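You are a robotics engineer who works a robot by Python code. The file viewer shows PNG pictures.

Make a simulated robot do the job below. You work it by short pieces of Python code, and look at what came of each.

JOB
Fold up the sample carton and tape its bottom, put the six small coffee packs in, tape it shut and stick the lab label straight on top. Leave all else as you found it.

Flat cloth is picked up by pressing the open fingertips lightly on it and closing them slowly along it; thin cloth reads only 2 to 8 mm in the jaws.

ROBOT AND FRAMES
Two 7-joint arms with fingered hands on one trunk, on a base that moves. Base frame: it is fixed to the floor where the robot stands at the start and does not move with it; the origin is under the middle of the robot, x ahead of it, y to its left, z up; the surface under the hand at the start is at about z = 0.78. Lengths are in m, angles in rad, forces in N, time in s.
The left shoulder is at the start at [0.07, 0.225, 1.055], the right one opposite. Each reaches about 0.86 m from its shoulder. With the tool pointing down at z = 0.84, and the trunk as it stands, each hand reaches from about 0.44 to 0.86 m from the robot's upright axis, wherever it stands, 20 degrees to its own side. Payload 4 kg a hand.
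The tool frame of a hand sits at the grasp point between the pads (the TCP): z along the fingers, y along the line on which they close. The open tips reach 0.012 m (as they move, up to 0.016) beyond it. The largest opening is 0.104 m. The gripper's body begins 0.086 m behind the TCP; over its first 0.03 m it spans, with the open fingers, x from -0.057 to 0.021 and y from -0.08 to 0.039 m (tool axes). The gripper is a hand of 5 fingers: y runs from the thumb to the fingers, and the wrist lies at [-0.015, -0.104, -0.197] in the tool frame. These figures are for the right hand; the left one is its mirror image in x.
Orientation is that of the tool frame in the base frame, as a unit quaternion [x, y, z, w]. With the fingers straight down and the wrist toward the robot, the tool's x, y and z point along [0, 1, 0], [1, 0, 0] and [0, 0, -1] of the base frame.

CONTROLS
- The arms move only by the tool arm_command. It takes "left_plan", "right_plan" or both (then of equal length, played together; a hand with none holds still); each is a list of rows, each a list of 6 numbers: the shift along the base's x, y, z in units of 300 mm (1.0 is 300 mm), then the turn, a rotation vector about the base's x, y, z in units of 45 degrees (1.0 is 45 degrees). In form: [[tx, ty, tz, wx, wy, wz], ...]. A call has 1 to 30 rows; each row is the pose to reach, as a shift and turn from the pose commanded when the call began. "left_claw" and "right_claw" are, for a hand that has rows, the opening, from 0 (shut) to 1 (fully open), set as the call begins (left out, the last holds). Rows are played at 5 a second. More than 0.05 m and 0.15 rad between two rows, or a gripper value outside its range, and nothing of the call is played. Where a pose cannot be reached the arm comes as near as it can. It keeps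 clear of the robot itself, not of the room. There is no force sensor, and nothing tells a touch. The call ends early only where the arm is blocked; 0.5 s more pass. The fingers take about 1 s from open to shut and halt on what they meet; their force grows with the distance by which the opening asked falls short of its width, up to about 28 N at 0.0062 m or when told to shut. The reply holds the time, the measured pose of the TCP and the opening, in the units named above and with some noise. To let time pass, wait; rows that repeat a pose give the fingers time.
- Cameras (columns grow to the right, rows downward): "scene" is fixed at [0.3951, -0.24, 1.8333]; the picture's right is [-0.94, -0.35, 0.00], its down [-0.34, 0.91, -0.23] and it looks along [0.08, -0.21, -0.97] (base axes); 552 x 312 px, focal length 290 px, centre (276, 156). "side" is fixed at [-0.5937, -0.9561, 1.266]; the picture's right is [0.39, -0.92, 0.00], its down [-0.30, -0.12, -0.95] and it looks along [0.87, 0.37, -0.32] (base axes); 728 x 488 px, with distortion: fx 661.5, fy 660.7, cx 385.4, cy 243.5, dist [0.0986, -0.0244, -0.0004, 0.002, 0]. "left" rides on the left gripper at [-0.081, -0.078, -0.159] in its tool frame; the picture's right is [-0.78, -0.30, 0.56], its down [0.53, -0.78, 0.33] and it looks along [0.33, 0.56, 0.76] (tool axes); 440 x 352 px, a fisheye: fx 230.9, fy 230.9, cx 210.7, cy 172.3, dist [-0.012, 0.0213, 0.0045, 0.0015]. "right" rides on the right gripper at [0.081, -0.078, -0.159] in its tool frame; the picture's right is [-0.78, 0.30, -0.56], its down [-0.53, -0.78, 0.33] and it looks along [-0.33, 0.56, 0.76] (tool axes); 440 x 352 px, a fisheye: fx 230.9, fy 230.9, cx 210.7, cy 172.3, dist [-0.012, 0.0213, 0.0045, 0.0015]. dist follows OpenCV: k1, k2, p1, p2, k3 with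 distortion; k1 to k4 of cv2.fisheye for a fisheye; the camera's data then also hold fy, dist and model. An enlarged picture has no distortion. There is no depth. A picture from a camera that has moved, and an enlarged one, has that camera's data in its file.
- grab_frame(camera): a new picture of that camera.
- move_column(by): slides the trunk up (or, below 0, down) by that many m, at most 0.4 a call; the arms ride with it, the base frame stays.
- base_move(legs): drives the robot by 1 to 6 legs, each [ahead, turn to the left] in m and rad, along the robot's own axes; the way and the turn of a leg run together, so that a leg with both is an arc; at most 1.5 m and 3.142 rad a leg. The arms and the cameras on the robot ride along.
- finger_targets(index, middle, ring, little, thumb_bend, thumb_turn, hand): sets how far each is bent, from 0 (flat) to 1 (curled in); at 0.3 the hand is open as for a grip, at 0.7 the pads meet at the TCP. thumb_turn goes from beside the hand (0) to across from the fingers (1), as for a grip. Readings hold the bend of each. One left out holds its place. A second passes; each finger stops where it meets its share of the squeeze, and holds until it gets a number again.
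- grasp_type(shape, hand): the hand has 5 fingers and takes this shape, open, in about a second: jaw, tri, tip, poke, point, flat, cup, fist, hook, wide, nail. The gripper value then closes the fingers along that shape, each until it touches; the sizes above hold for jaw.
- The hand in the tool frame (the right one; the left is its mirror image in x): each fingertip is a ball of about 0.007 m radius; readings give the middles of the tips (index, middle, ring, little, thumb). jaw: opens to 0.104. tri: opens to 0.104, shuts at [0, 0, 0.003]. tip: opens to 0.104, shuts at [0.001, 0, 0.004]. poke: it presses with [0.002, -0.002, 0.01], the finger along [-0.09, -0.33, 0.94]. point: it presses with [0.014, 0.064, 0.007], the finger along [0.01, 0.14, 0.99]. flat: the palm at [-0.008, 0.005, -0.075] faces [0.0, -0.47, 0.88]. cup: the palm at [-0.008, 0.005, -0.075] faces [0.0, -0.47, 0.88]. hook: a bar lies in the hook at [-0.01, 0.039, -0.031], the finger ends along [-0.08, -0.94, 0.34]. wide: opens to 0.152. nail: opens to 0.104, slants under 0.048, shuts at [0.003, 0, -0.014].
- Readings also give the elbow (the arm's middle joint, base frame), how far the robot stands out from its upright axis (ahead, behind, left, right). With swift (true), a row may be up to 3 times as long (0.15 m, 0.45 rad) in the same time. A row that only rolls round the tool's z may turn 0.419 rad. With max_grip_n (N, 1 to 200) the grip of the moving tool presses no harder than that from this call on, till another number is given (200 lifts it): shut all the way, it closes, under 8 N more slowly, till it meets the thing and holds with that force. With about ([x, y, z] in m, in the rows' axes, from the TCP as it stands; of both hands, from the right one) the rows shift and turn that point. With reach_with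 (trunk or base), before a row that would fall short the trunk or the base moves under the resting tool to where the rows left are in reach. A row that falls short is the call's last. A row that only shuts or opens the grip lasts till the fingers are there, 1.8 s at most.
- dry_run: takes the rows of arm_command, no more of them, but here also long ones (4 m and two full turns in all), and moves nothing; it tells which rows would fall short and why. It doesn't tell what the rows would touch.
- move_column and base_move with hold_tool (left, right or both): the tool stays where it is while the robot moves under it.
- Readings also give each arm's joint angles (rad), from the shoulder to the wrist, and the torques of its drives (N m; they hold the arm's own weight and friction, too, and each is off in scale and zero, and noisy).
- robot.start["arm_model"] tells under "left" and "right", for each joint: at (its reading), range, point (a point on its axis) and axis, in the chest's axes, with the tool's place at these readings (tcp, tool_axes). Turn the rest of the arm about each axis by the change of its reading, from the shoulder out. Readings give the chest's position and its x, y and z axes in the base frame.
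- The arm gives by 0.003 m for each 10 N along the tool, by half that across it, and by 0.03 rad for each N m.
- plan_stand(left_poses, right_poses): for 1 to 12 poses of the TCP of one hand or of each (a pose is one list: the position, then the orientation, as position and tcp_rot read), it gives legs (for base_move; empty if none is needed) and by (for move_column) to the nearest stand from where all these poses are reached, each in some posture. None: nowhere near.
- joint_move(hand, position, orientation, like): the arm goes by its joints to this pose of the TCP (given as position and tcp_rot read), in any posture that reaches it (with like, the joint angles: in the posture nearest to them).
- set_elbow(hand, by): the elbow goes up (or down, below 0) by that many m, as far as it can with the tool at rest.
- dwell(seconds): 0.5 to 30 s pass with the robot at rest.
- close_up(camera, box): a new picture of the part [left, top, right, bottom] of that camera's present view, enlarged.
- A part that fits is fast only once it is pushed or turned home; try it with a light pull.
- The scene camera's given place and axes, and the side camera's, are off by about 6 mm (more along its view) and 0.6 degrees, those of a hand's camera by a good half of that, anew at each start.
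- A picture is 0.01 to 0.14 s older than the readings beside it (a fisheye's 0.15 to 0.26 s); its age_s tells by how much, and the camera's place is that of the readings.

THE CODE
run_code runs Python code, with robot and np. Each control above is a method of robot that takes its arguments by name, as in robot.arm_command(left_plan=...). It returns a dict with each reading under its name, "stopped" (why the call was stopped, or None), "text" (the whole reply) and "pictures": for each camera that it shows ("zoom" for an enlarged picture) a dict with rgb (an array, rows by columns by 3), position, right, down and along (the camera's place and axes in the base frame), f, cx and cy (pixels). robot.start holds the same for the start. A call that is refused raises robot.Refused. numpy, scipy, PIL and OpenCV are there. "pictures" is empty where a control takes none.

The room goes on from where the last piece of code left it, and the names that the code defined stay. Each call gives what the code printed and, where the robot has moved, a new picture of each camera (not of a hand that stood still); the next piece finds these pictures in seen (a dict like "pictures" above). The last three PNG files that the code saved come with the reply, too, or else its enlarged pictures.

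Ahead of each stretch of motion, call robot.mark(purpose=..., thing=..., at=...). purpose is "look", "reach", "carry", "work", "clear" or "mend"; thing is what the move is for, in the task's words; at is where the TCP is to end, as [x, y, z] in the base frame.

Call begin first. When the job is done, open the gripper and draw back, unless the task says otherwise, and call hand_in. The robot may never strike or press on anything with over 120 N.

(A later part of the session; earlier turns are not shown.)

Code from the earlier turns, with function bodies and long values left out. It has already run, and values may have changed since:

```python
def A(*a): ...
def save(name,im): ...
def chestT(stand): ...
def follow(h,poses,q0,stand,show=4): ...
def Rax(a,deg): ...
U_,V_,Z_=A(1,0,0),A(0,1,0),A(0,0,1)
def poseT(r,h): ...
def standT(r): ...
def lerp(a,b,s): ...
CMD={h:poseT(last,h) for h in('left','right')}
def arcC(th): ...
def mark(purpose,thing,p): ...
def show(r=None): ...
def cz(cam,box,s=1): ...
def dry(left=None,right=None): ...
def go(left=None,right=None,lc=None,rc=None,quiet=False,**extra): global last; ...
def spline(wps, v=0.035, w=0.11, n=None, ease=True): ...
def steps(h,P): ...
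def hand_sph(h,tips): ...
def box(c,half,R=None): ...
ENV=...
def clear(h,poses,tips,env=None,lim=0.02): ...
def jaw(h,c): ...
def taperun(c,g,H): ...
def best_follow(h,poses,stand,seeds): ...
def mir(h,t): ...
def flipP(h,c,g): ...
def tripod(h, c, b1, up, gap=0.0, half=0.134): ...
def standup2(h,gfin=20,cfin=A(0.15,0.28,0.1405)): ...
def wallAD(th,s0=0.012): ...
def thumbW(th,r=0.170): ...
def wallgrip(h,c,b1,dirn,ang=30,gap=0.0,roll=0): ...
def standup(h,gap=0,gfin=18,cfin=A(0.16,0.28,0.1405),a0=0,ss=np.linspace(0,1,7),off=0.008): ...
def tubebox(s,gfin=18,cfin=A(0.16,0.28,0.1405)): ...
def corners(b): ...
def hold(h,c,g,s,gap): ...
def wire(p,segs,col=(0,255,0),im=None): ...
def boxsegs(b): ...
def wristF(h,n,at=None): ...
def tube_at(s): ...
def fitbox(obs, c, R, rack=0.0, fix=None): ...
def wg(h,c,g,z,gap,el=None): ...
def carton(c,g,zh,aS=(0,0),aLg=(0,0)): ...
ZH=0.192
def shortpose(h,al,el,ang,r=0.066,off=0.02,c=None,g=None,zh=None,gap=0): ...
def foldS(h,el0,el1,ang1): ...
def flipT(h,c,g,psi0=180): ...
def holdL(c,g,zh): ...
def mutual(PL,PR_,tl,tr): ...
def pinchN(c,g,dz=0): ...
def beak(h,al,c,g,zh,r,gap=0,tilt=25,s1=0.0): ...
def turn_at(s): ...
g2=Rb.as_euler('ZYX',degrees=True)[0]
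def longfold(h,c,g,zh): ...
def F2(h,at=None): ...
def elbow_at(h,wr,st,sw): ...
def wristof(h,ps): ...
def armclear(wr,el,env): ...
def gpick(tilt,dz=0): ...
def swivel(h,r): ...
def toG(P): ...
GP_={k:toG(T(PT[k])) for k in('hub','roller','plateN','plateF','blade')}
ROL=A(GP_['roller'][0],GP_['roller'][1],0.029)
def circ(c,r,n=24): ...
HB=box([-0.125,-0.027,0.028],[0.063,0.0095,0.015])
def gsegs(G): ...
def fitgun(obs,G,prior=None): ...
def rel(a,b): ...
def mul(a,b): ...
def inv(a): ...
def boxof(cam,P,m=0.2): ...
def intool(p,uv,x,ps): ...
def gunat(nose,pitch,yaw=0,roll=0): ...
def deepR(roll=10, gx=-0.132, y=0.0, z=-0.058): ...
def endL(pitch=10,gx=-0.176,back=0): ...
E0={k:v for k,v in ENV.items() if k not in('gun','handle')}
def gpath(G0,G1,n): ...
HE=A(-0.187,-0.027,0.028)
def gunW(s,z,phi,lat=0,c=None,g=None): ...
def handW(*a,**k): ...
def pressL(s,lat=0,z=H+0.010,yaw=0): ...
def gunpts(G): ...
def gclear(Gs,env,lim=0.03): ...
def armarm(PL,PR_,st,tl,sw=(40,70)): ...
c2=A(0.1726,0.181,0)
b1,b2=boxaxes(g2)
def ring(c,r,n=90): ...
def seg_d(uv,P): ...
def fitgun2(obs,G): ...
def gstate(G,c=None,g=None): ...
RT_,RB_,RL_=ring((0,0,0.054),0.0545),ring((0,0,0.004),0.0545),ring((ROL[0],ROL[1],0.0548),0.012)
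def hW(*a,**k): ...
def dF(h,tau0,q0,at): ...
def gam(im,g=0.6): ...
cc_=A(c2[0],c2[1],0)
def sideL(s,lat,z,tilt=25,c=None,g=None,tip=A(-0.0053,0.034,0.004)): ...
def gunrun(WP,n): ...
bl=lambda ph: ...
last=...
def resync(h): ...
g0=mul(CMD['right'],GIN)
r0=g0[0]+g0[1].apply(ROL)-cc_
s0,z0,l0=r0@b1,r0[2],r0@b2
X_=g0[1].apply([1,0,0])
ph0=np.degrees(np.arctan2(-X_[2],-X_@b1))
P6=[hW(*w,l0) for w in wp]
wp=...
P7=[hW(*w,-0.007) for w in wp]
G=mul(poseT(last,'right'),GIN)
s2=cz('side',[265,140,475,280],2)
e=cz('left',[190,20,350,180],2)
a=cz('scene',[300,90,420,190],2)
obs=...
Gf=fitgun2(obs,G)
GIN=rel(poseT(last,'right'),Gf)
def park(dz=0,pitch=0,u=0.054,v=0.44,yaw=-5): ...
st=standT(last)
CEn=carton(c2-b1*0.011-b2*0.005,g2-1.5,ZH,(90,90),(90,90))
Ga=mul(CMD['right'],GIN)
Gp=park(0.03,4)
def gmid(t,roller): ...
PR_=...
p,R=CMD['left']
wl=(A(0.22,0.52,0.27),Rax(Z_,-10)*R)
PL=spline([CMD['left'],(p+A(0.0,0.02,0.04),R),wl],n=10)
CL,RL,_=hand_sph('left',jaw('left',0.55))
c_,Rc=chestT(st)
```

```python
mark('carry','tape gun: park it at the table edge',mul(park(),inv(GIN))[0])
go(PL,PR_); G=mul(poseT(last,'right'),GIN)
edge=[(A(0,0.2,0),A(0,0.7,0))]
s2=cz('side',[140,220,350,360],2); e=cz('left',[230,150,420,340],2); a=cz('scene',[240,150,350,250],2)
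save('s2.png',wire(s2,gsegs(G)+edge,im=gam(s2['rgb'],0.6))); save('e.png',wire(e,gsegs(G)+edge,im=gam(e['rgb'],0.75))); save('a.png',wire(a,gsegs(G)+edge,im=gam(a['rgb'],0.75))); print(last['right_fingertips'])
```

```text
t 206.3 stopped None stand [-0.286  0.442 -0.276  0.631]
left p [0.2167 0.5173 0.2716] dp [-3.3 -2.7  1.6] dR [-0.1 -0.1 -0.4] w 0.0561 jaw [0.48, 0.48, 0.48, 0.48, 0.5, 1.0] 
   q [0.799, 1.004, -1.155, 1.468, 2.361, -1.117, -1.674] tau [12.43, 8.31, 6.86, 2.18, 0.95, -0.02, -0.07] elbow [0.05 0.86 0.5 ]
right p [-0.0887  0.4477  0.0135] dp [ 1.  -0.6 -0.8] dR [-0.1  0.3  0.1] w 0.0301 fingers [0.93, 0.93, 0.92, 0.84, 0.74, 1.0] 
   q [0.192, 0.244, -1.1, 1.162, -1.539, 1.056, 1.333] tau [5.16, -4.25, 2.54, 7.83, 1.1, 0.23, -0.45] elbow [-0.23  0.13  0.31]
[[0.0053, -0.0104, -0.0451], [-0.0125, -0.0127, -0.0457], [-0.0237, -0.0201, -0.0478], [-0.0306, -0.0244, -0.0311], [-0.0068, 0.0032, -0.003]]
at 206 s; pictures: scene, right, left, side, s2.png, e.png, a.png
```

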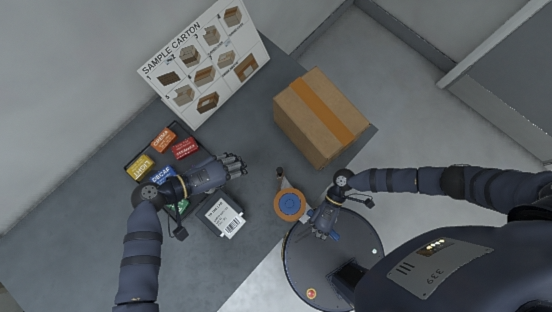

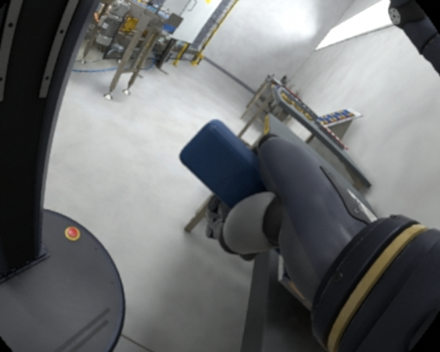

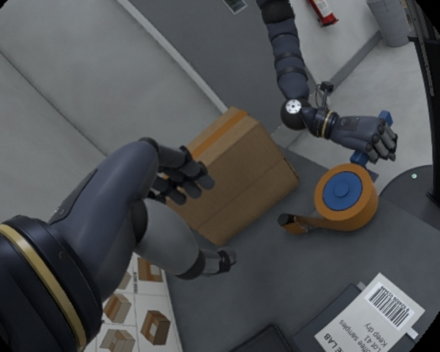

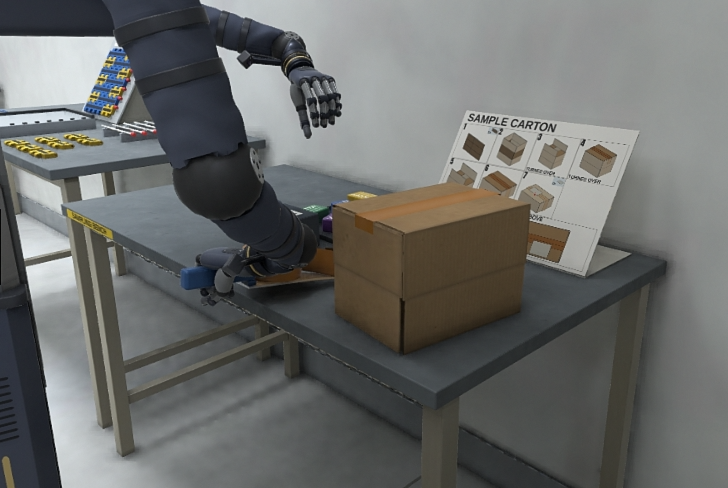

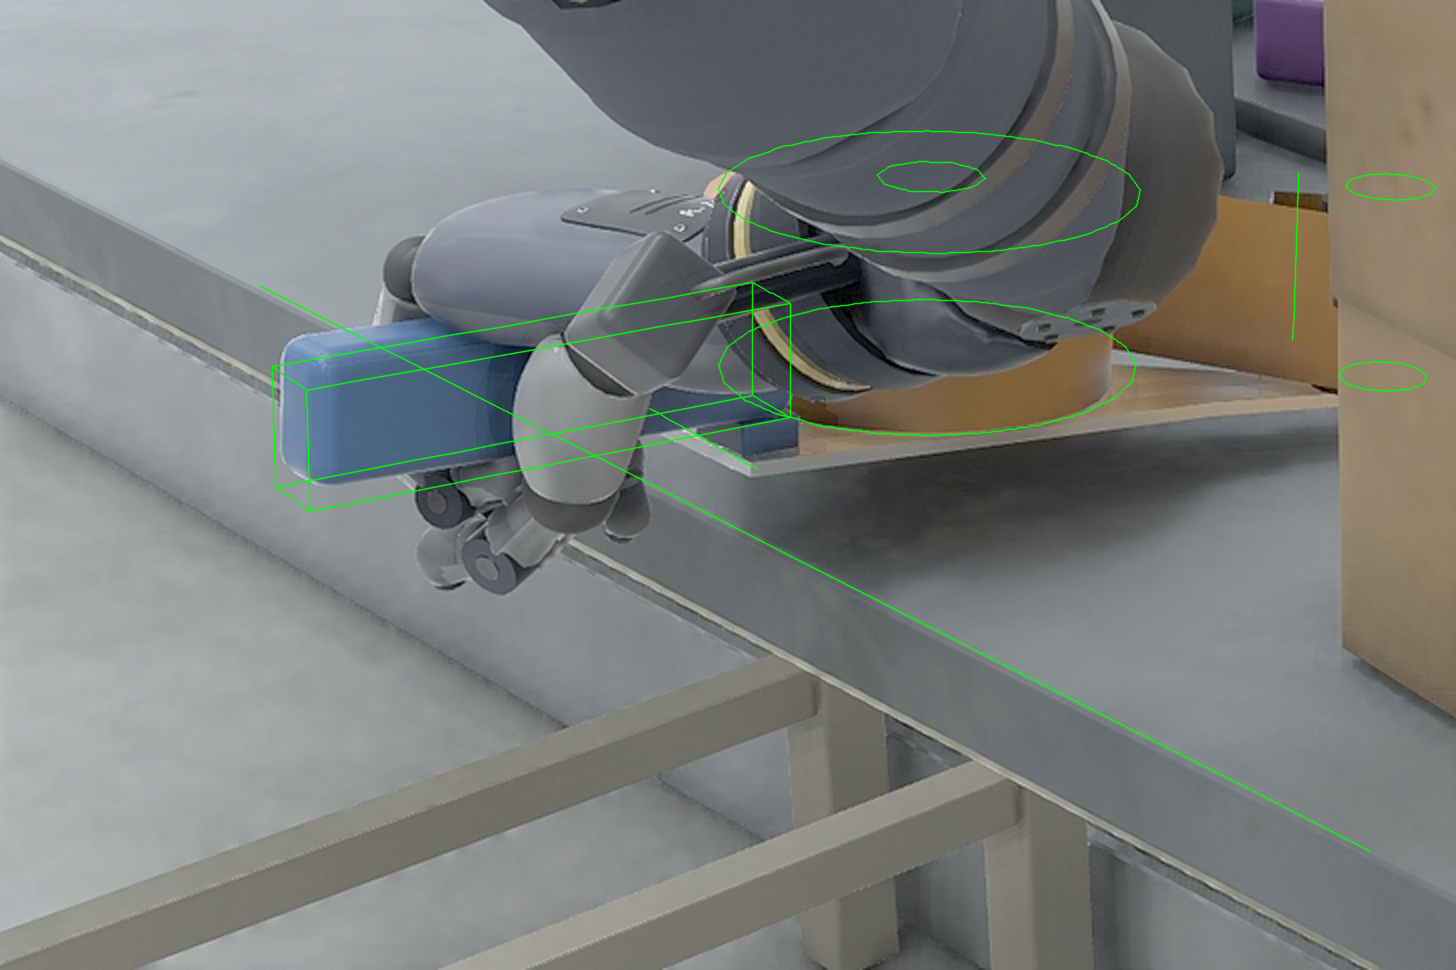

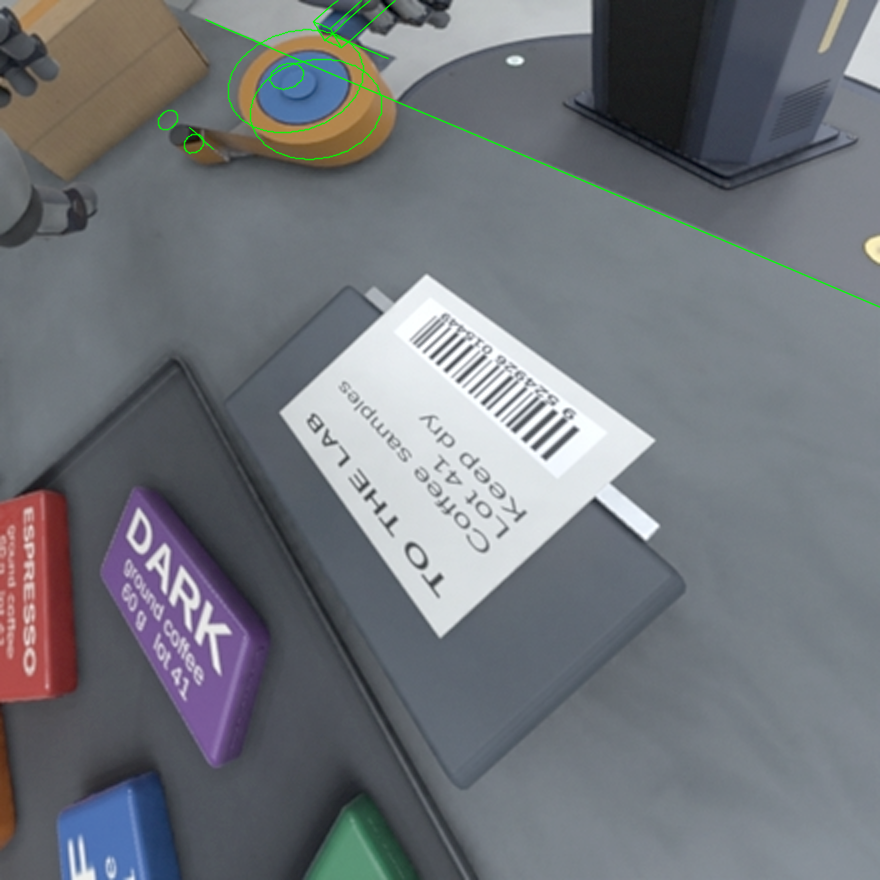

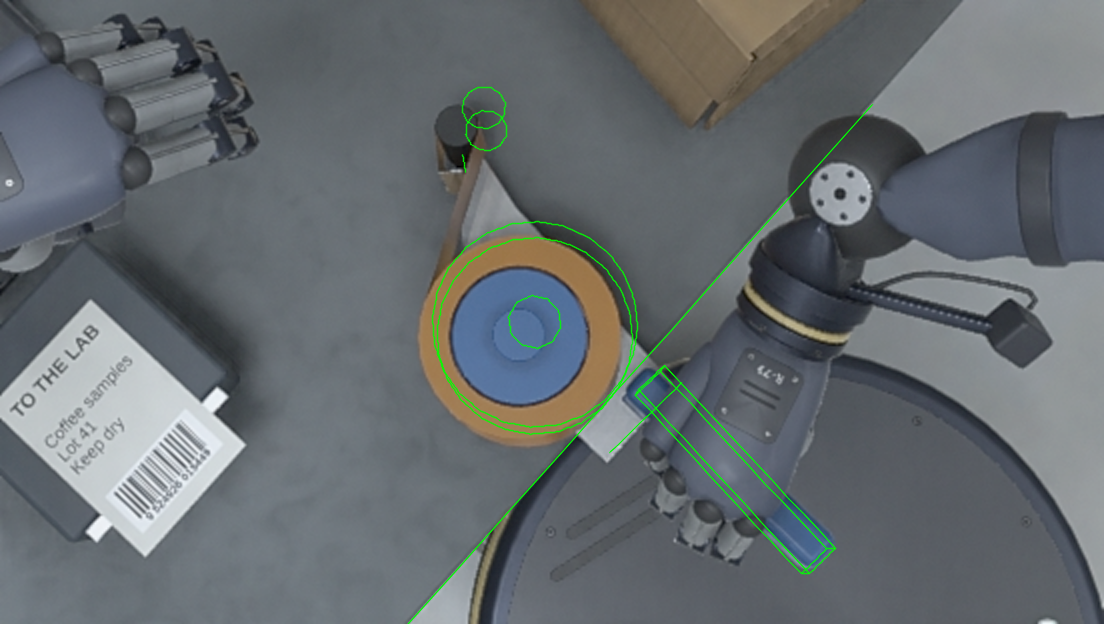

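```python
import inspect
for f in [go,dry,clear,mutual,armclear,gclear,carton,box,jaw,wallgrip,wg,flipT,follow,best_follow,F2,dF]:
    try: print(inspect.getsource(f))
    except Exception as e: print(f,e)
```

```text
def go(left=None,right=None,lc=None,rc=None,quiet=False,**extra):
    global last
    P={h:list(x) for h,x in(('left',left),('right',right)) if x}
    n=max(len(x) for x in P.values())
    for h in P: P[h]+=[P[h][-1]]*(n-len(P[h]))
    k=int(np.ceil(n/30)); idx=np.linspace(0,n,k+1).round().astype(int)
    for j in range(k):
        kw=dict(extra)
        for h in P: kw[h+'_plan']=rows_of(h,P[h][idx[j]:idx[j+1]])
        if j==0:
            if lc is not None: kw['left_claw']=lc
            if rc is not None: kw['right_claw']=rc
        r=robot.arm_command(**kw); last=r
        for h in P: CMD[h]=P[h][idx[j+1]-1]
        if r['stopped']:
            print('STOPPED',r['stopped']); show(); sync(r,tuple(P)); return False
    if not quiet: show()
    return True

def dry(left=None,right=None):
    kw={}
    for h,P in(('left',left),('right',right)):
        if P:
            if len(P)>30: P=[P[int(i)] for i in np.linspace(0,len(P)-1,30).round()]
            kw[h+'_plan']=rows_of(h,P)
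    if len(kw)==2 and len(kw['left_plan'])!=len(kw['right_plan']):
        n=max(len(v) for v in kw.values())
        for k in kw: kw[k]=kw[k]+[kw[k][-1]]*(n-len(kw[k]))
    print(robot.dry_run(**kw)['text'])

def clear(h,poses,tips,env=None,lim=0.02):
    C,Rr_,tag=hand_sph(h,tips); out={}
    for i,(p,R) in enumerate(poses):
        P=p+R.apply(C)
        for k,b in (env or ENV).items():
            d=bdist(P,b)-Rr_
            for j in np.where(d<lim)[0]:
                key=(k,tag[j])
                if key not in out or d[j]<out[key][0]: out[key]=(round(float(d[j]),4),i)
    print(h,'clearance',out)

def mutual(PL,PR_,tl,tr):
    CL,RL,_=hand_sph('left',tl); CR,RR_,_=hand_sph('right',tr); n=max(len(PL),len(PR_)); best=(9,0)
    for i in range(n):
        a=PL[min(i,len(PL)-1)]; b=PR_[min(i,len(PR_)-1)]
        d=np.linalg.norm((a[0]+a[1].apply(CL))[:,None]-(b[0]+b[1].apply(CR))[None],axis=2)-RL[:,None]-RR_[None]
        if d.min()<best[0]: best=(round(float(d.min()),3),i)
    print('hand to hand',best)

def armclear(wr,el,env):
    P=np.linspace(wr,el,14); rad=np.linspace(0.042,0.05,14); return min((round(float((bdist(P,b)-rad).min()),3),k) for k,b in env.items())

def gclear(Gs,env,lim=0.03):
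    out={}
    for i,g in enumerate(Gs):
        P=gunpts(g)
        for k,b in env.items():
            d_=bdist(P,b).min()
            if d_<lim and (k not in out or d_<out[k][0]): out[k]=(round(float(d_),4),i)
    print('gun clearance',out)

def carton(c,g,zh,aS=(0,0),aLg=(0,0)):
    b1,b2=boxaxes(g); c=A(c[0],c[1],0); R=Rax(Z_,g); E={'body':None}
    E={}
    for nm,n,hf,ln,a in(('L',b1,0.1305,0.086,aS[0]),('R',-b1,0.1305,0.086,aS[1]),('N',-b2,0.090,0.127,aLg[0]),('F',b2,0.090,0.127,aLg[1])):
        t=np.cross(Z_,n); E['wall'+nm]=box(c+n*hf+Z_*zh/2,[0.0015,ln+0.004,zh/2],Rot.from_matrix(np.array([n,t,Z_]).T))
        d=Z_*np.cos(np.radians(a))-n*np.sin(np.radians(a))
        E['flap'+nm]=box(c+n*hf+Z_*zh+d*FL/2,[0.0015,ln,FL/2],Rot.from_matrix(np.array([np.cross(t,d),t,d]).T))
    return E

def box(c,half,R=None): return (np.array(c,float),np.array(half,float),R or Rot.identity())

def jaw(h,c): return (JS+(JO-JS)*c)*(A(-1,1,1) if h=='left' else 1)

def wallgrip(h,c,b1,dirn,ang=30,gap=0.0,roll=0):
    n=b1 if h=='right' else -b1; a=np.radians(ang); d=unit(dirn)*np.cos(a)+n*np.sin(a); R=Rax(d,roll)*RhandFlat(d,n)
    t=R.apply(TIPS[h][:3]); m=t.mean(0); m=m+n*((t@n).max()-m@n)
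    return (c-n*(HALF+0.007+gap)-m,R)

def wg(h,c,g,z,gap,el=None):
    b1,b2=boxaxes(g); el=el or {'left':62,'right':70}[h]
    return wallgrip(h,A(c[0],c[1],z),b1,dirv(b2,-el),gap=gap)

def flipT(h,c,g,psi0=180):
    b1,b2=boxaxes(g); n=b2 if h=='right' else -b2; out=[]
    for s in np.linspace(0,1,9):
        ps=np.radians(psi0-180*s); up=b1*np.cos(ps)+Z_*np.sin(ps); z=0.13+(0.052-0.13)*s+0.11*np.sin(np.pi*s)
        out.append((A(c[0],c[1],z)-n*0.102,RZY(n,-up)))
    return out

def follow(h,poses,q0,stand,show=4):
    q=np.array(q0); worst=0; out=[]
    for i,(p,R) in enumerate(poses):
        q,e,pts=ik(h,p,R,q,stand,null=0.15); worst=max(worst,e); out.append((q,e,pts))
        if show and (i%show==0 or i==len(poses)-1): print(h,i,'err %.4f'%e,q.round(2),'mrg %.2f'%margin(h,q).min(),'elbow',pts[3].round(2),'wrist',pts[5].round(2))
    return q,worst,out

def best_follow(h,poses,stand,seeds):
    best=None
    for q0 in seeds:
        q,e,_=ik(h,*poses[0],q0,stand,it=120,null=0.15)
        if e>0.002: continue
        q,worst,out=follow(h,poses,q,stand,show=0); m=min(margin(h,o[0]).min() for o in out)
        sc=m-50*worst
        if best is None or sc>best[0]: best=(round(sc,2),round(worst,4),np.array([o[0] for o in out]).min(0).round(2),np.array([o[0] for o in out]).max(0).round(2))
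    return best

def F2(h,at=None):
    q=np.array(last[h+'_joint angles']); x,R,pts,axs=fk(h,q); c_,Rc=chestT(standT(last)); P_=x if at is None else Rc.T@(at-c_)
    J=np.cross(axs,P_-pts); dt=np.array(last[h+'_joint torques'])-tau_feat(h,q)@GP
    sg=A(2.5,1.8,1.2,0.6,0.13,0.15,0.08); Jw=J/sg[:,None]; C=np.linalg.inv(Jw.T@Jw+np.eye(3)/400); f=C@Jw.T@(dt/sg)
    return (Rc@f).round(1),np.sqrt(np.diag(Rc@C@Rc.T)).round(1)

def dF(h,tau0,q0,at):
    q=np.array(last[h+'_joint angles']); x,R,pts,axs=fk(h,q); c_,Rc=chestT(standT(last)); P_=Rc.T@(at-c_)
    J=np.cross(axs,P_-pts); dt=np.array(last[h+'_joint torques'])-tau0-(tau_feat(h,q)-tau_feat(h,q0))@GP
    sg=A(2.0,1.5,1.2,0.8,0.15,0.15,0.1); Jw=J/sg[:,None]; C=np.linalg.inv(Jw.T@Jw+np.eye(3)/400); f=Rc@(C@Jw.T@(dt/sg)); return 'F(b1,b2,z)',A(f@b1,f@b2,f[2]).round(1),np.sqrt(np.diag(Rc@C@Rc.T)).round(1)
at 206 s; pictures: none, as the robot has not moved
```

```python
show()
Gn=mul(poseT(last,'right'),inv(GIN)) if False else None
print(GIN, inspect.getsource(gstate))
ps=cz('scene',[0,0,552,312]); save('o1.png',gam(ps['rgb'],0.8))
pd=cz('side',[0,0,728,488]); save('o2.png',gam(pd['rgb'],0.8))
print(ps['rgb'].shape,pd['rgb'].shape)
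```

```text
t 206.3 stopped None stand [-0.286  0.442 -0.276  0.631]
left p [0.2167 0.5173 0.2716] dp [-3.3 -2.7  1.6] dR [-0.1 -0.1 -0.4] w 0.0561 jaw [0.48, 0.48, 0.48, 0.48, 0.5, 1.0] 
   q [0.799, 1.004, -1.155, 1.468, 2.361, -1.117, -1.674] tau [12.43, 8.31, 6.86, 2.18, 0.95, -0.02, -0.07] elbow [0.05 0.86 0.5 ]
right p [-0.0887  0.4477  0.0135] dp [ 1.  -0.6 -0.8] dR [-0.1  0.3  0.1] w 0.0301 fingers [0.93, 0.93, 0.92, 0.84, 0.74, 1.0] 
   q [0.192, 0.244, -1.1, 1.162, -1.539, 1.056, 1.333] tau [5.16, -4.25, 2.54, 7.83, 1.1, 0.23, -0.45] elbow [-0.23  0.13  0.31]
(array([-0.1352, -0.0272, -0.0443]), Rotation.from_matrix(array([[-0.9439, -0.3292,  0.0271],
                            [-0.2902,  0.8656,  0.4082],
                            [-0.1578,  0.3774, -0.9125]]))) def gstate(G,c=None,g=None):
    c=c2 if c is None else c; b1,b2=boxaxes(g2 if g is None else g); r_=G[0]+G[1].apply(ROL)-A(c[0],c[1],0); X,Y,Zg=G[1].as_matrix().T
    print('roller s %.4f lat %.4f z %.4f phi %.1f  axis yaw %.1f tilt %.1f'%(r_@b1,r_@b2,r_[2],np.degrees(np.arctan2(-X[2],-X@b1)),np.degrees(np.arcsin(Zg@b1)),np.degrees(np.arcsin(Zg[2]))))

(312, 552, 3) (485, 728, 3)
at 206 s; pictures: o1.png, o2.png
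```

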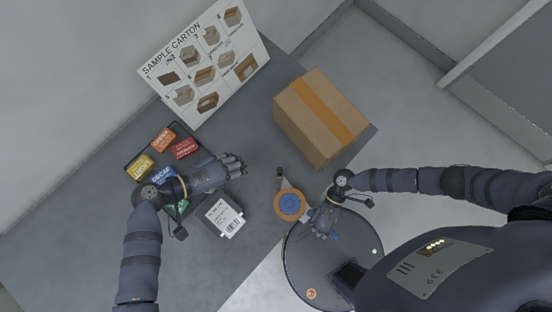

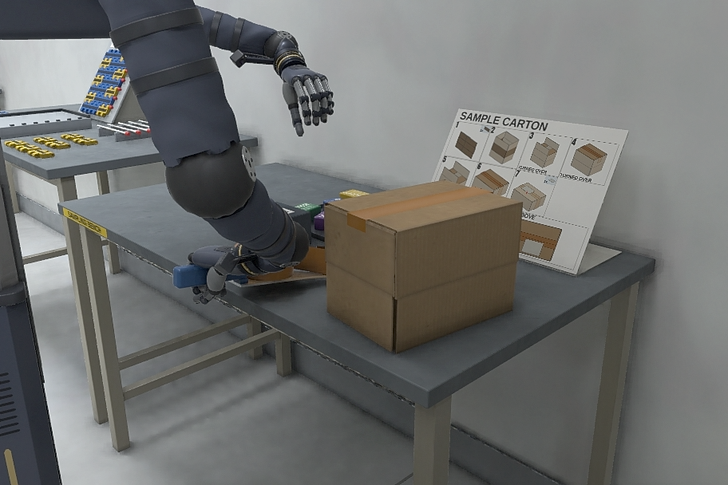

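```python
G=mul(poseT(last,'right'),inv(GIN)); print(G[0],G[1].as_euler('ZYX',degrees=True))
G2=mul(poseT(last,'right'),GIN); print(G2[0],G2[1].as_euler('ZYX',degrees=True))
print(GP_.keys() if hasattr(GP_,'keys') else GP_)
print(GP_)
save('o1.png',wire(a,gsegs(G),im=gam(a['rgb'],0.7))); save('o2.png',wire(s2,gsegs(G),im=gam(s2['rgb'],0.7))); save('o3.png',wire(e,gsegs(G),im=gam(e['rgb'],0.7)))
```

```text
[0.0544 0.4692 0.0207] [-2.8175 14.9471 -1.5865]
[0.0551 0.4396 0.0284] [-4.9211  4.302  -0.1688]
dict_keys(['hub', 'roller', 'plateN', 'plateF', 'blade'])
{'hub': array([0.   , 0.   , 0.057]), 'roller': array([ 0.1053, -0.0597,  0.0548]), 'plateN': array([-0.074 , -0.0419,  0.003 ]), 'plateF': array([-0.0746,  0.0134,  0.0023]), 'blade': array([ 0.094 , -0.0336,  0.0533])}
Traceback (most recent call last):
  File "code131", line 5, in <module>
    save('o1.png',wire(a,gsegs(G),im=gam(a['rgb'],0.7))); save('o2.png',wire(s2,gsegs(G),im=gam(s2['rgb'],0.7))); save('o3.png',wire(e,gsegs(G),im=gam(e['rgb'],0.7)))
                                                                                                                                     ^
NameError: name 'e' is not defined
at 206 s; pictures: o1.png, o2.png
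```

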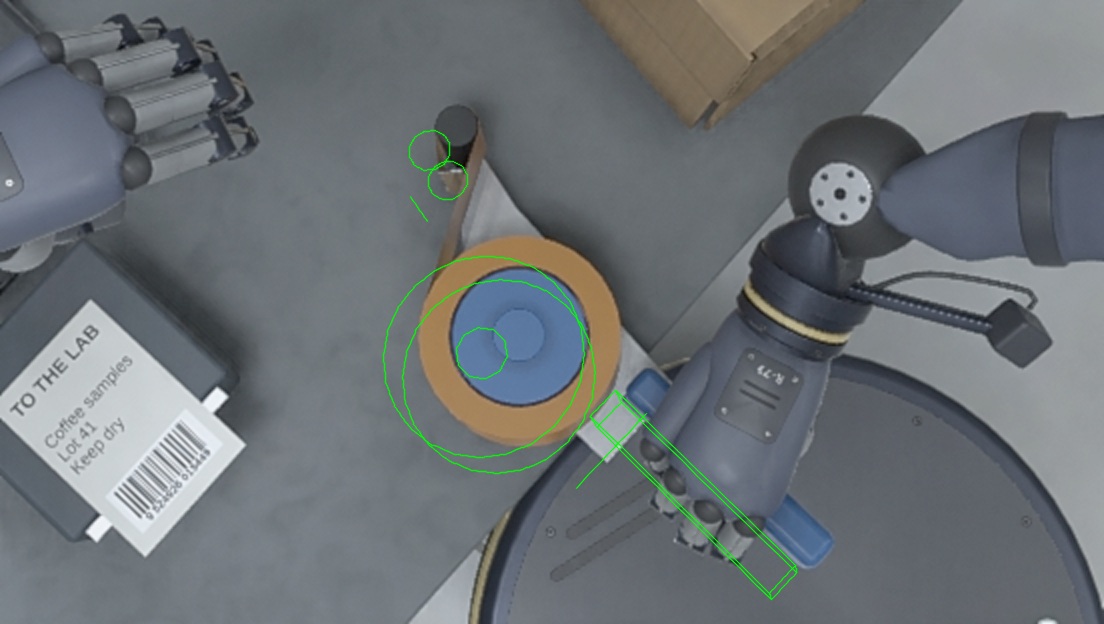

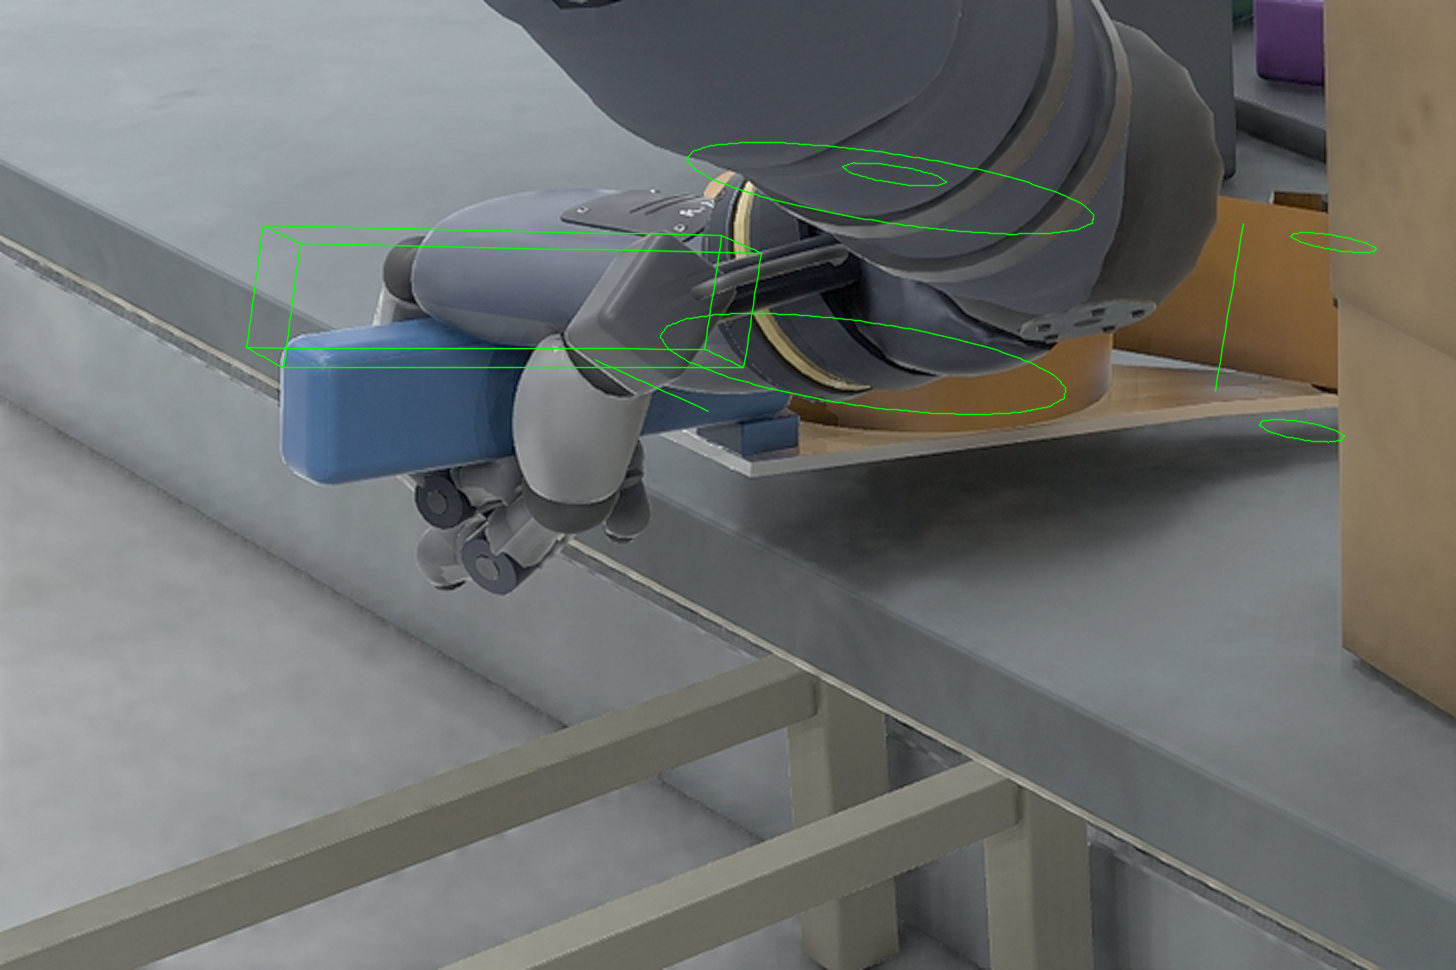

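```python
G=mul(poseT(last,'right'),GIN)
obs=[(a,(519,335),GP_['hub']),(a,(456,126),GP_['roller']),(a,(609,461),GP_['plateF']),(s2,(752,468),GP_['plateN']),(s2,(296,410),HE)]
print(HE,HB)
Gf=fitgun2(obs,G); print(Gf[0],Gf[1].as_euler('ZYX',degrees=True))
bx=boxof('left',gunpts(Gf),0.15); print(bx); e=cz('left',bx)
save('o1.png',wire(a,gsegs(Gf),im=gam(a['rgb'],0.7))); save('o2.png',wire(s2,gsegs(Gf),im=gam(s2['rgb'],0.7))); save('o3.png',wire(e,gsegs(Gf),im=gam(e['rgb'],0.7)))
```

```text
[-0.187 -0.027  0.028] (array([-0.125, -0.027,  0.028]), array([0.063 , 0.0095, 0.015 ]), Rotation.from_matrix(array([[1., 0., 0.],
                            [0., 1., 0.],
                            [0., 0., 1.]])))
shift mm [1.6 2.2 2.2] rot deg [-3.1  4.3  3.3] res mm [-0.2  0.4  1.3  0.4 -0.1  0.1  0.1 -0.2  1.4  0.2]
[0.0524 0.4467 0.0204] [-1.9622  8.4262 -3.5166]
[261, 99, 404, 253]
at 206 s; pictures: o1.png, o2.png, o3.png
```

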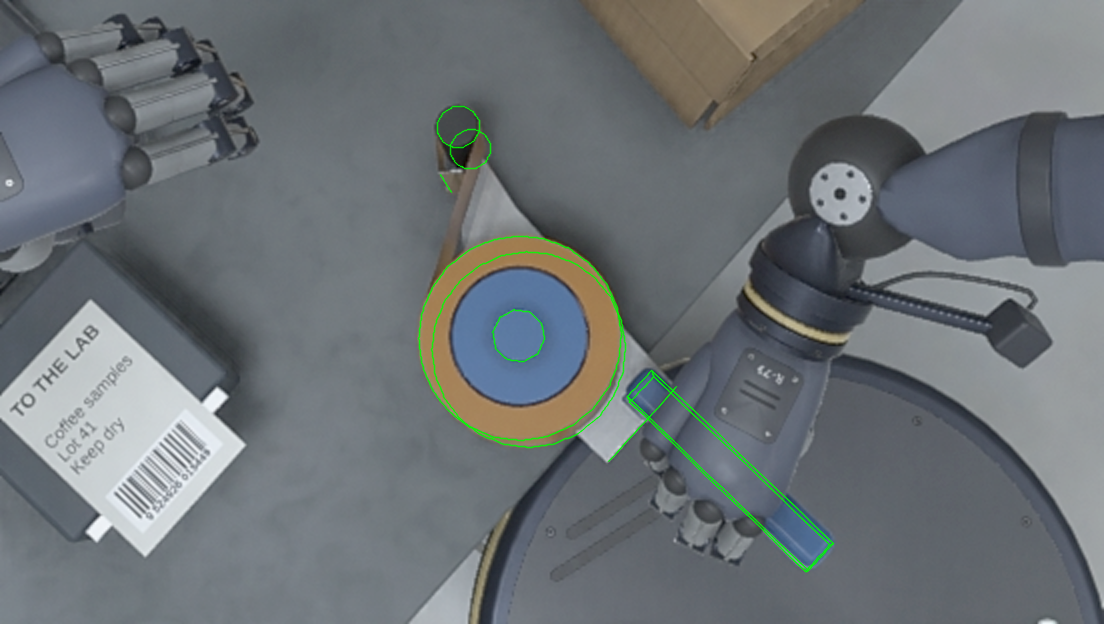

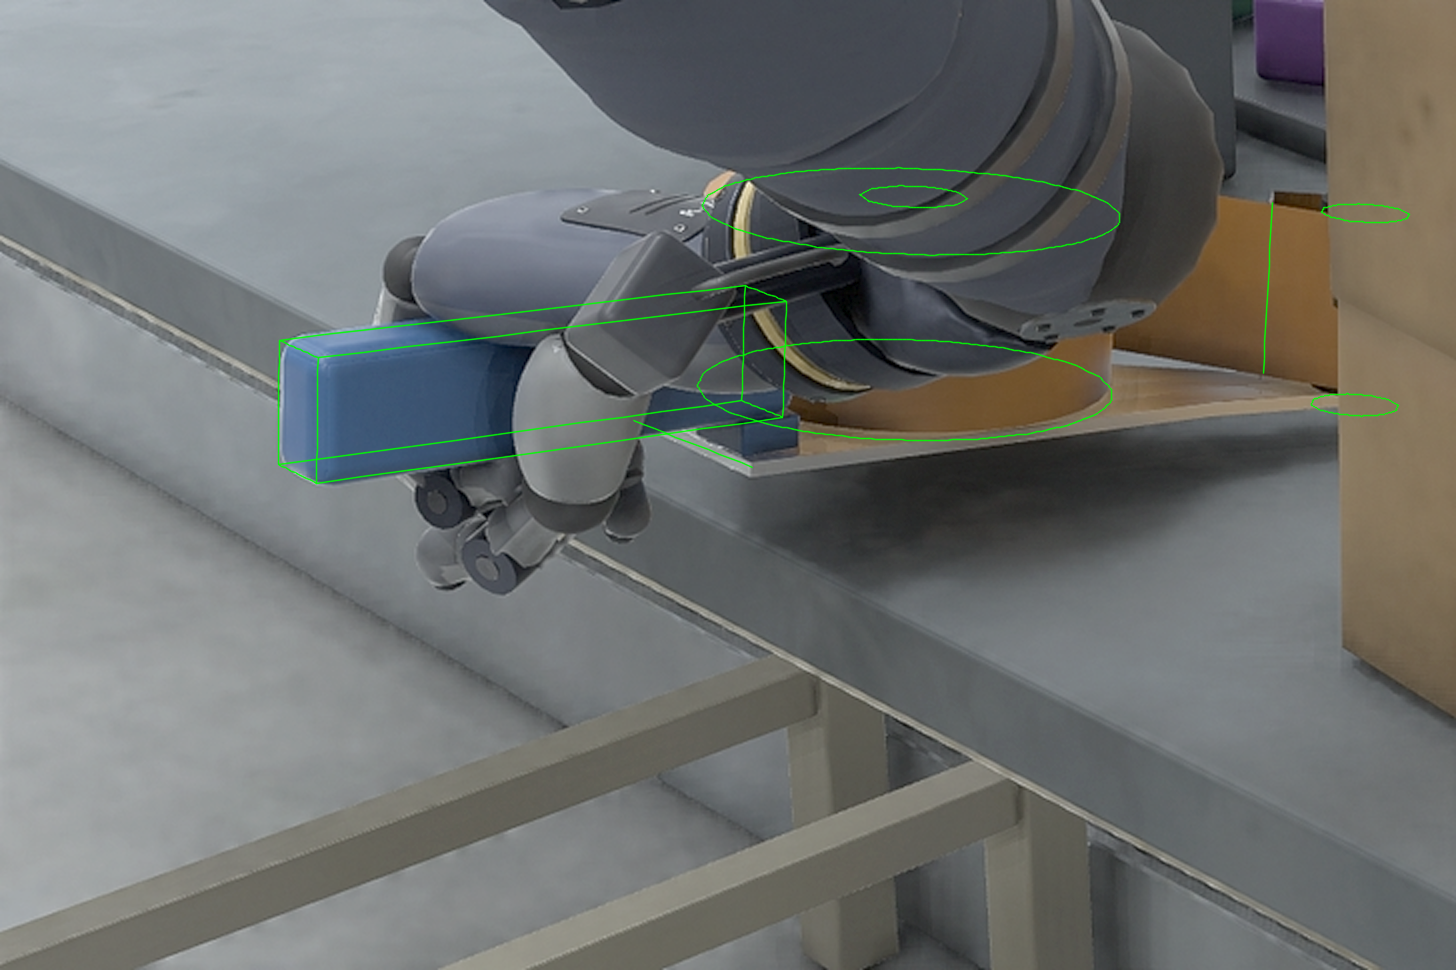

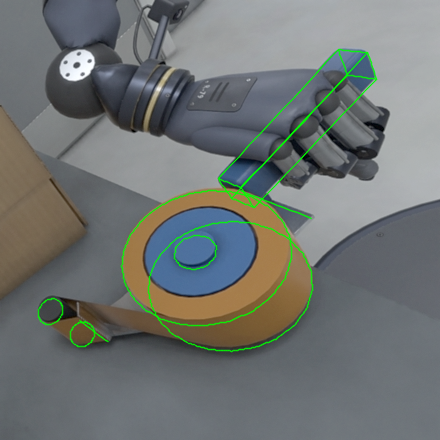

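```python
GIN=rel(poseT(last,'right'),Gf)
print(ENV.keys(),E0.keys())
Gp=park(0.0,0,u=0.054,v=0.443,yaw=-4)
Hp=mul(Gp,inv(GIN)); print(Hp[0],Hp[1].as_matrix().round(2),'wrist',Hp[0]+Hp[1].apply([-0.015,-0.104,-0.197]))
tips=np.array(last['right_fingertips']); print(tips,(Hp[0]+Hp[1].apply(tips)).round(3))
clear('right',[Hp],tips,env=E0,lim=0.04)
print(CEn)
```

```text
dict_keys(['table', 'disp', 'label', 'card', 'tray', 'gun', 'handle']) dict_keys(['table', 'disp', 'label', 'card', 'tray'])
[-0.0844  0.4506 -0.0277] [[-0.98 -0.21 -0.04]
 [-0.21  0.87  0.45]
 [-0.06  0.44 -0.89]] wrist [-0.0394  0.2754  0.1033]
[[ 0.0053 -0.0104 -0.0451]
 [-0.0125 -0.0127 -0.0457]
 [-0.0237 -0.0201 -0.0478]
 [-0.0306 -0.0244 -0.0311]
 [-0.0068  0.0032 -0.003 ]] [[-0.085  0.42   0.008]
 [-0.068  0.422  0.008]
 [-0.055  0.417  0.008]
 [-0.048  0.422 -0.009]
 [-0.078  0.453 -0.023]]
right clearance {('table', 'f3'): (0.0397, 0)}
{'wallL': (array([0.0545, 0.1987, 0.096 ]), array([0.0015, 0.09  , 0.096 ]), Rotation.from_matrix(array([[-0.9823, -0.1872,  0.    ],
                            [ 0.1872, -0.9823,  0.    ],
                            [ 0.    ,  0.    ,  1.    ]]))), 'flapL': (array([0.0982, 0.1904, 0.192 ]), array([0.0015, 0.086 , 0.0445]), Rotation.from_matrix(array([[ 0.    , -0.1872,  0.9823],
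                            [ 0.    , -0.9823, -0.1872],
                            [ 1.    ,  0.    , -0.    ]]))), 'wallR': (array([0.3108, 0.1499, 0.096 ]), array([0.0015, 0.09  , 0.096 ]), Rotation.from_matrix(array([[ 0.9823,  0.1872,  0.    ],
                            [-0.1872,  0.9823,  0.    ],
                            [ 0.    , -0.    ,  1.    ]]))), 'flapR': (array([0.2671, 0.1582, 0.192 ]), array([0.0015, 0.086 , 0.0445]), Rotation.from_matrix(array([[ 0.    ,  0.1872, -0.9823],
                            [ 0.    ,  0.9823,  0.1872],
                            [ 1.    ,  0.    , -0.    ]]))), 'wallN': (array([0.1658, 0.0859, 0.096 ]), array([0.0015, 0.131 , 0.096 ]), Rotation.from_matrix(array([[-0.1872,  0.9823,  0.    ],
                            [-0.9823, -0.1872,  0.    ],
                            [ 0.    ,  0.    ,  1.    ]]))), 'flapN': (array([0.1741, 0.1296, 0.192 ]), array([0.0015, 0.127 , 0.0445]), Rotation.from_matrix(array([[ 0.    ,  0.9823,  0.1872],
                            [-0.    , -0.1872,  0.9823],
                            [ 1.    , -0.    ,  0.    ]]))), 'wallF': (array([0.1995, 0.2627, 0.096 ]), array([0.0015, 0.131 , 0.096 ]), Rotation.from_matrix(array([[ 0.1872, -0.9823,  0.    ],
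                            [ 0.9823,  0.1872,  0.    ],
                            [ 0.    ,  0.    ,  1.    ]]))), 'flapF': (array([0.1912, 0.219 , 0.192 ]), array([0.0015, 0.127 , 0.0445]), Rotation.from_matrix(array([[-0.    , -0.9823, -0.1872],
                            [ 0.    ,  0.1872, -0.9823],
                            [ 1.    , -0.    ,  0.    ]])))}
at 206 s; pictures: none, as the robot has not moved
```

```python
Gs=gpath(Gf,park(0.0,0,u=0.055,v=0.443,yaw=-4),5)
PR=[mul(g,inv(GIN)) for g in Gs]; print(steps('right',PR)); dry(right=PR)
tau0=np.array(last['right_joint torques']); q0=np.array(last['right_joint angles'])
mark('carry','tape gun',PR[-1][0])
go(right=PR)
G=mul(poseT(last,'right'),GIN); print(G[0],G[1].as_euler('ZYX',degrees=True)); print(dF('right',tau0,q0,G[0]))
a=cz('scene',[200,140,384,244],2); s2=cz('side',[150,215,350,348],2); e=cz('left',[261,99,404,253],2)
save('o1.png',wire(a,gsegs(G),im=gam(a['rgb'],0.7))); save('o2.png',wire(s2,gsegs(G),im=gam(s2['rgb'],0.7))); save('o3.png',wire(e,gsegs(G),im=gam(e['rgb'],0.7)))
```

```text
(np.float64(0.0106), 0.042)
every row is in reach
right fingertips at the last pose, as now bent (base frame): [[0.236, -0.298, 0.788], [0.252, -0.303, 0.788], [0.262, -0.313, 0.788], [0.271, -0.31, 0.772], [0.255, -0.27, 0.758]]
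t 207.7 stopped None stand [-0.286  0.442 -0.276  0.631]
left p [0.2167 0.5172 0.2716] dp [-3.3 -2.8  1.6] dR [-0.1 -0.1 -0.4] w 0.0561 jaw [0.48, 0.48, 0.48, 0.48, 0.5, 1.0] 
   q [0.799, 1.004, -1.155, 1.468, 2.361, -1.117, -1.674] tau [12.6, 8.89, 7.04, 2.43, 0.87, 0.02, -0.02] elbow [0.05 0.86 0.5 ]
right p [-0.0827  0.4514 -0.0263] dp [0.7 0.8 1.4] dR [ 0.1 -0.2 -0.2] w 0.03 fingers [0.93, 0.93, 0.92, 0.84, 0.74, 1.0] 
   q [0.141, 0.18, -1.031, 0.976, -1.464, 0.986, 0.988] tau [4.52, -5.24, 1.94, 7.33, 0.98, 0.41, -0.43] elbow [-0.24  0.15  0.31]
[0.0556 0.4433 0.0017] [-4.1991 -0.1552  0.1129]
('F(b1,b2,z)', array([-0.2,  0.8, -0.5]), array([1.6, 2.6, 1.9]))
at 208 s; pictures: scene, right, side, o1.png, o2.png, o3.png
```

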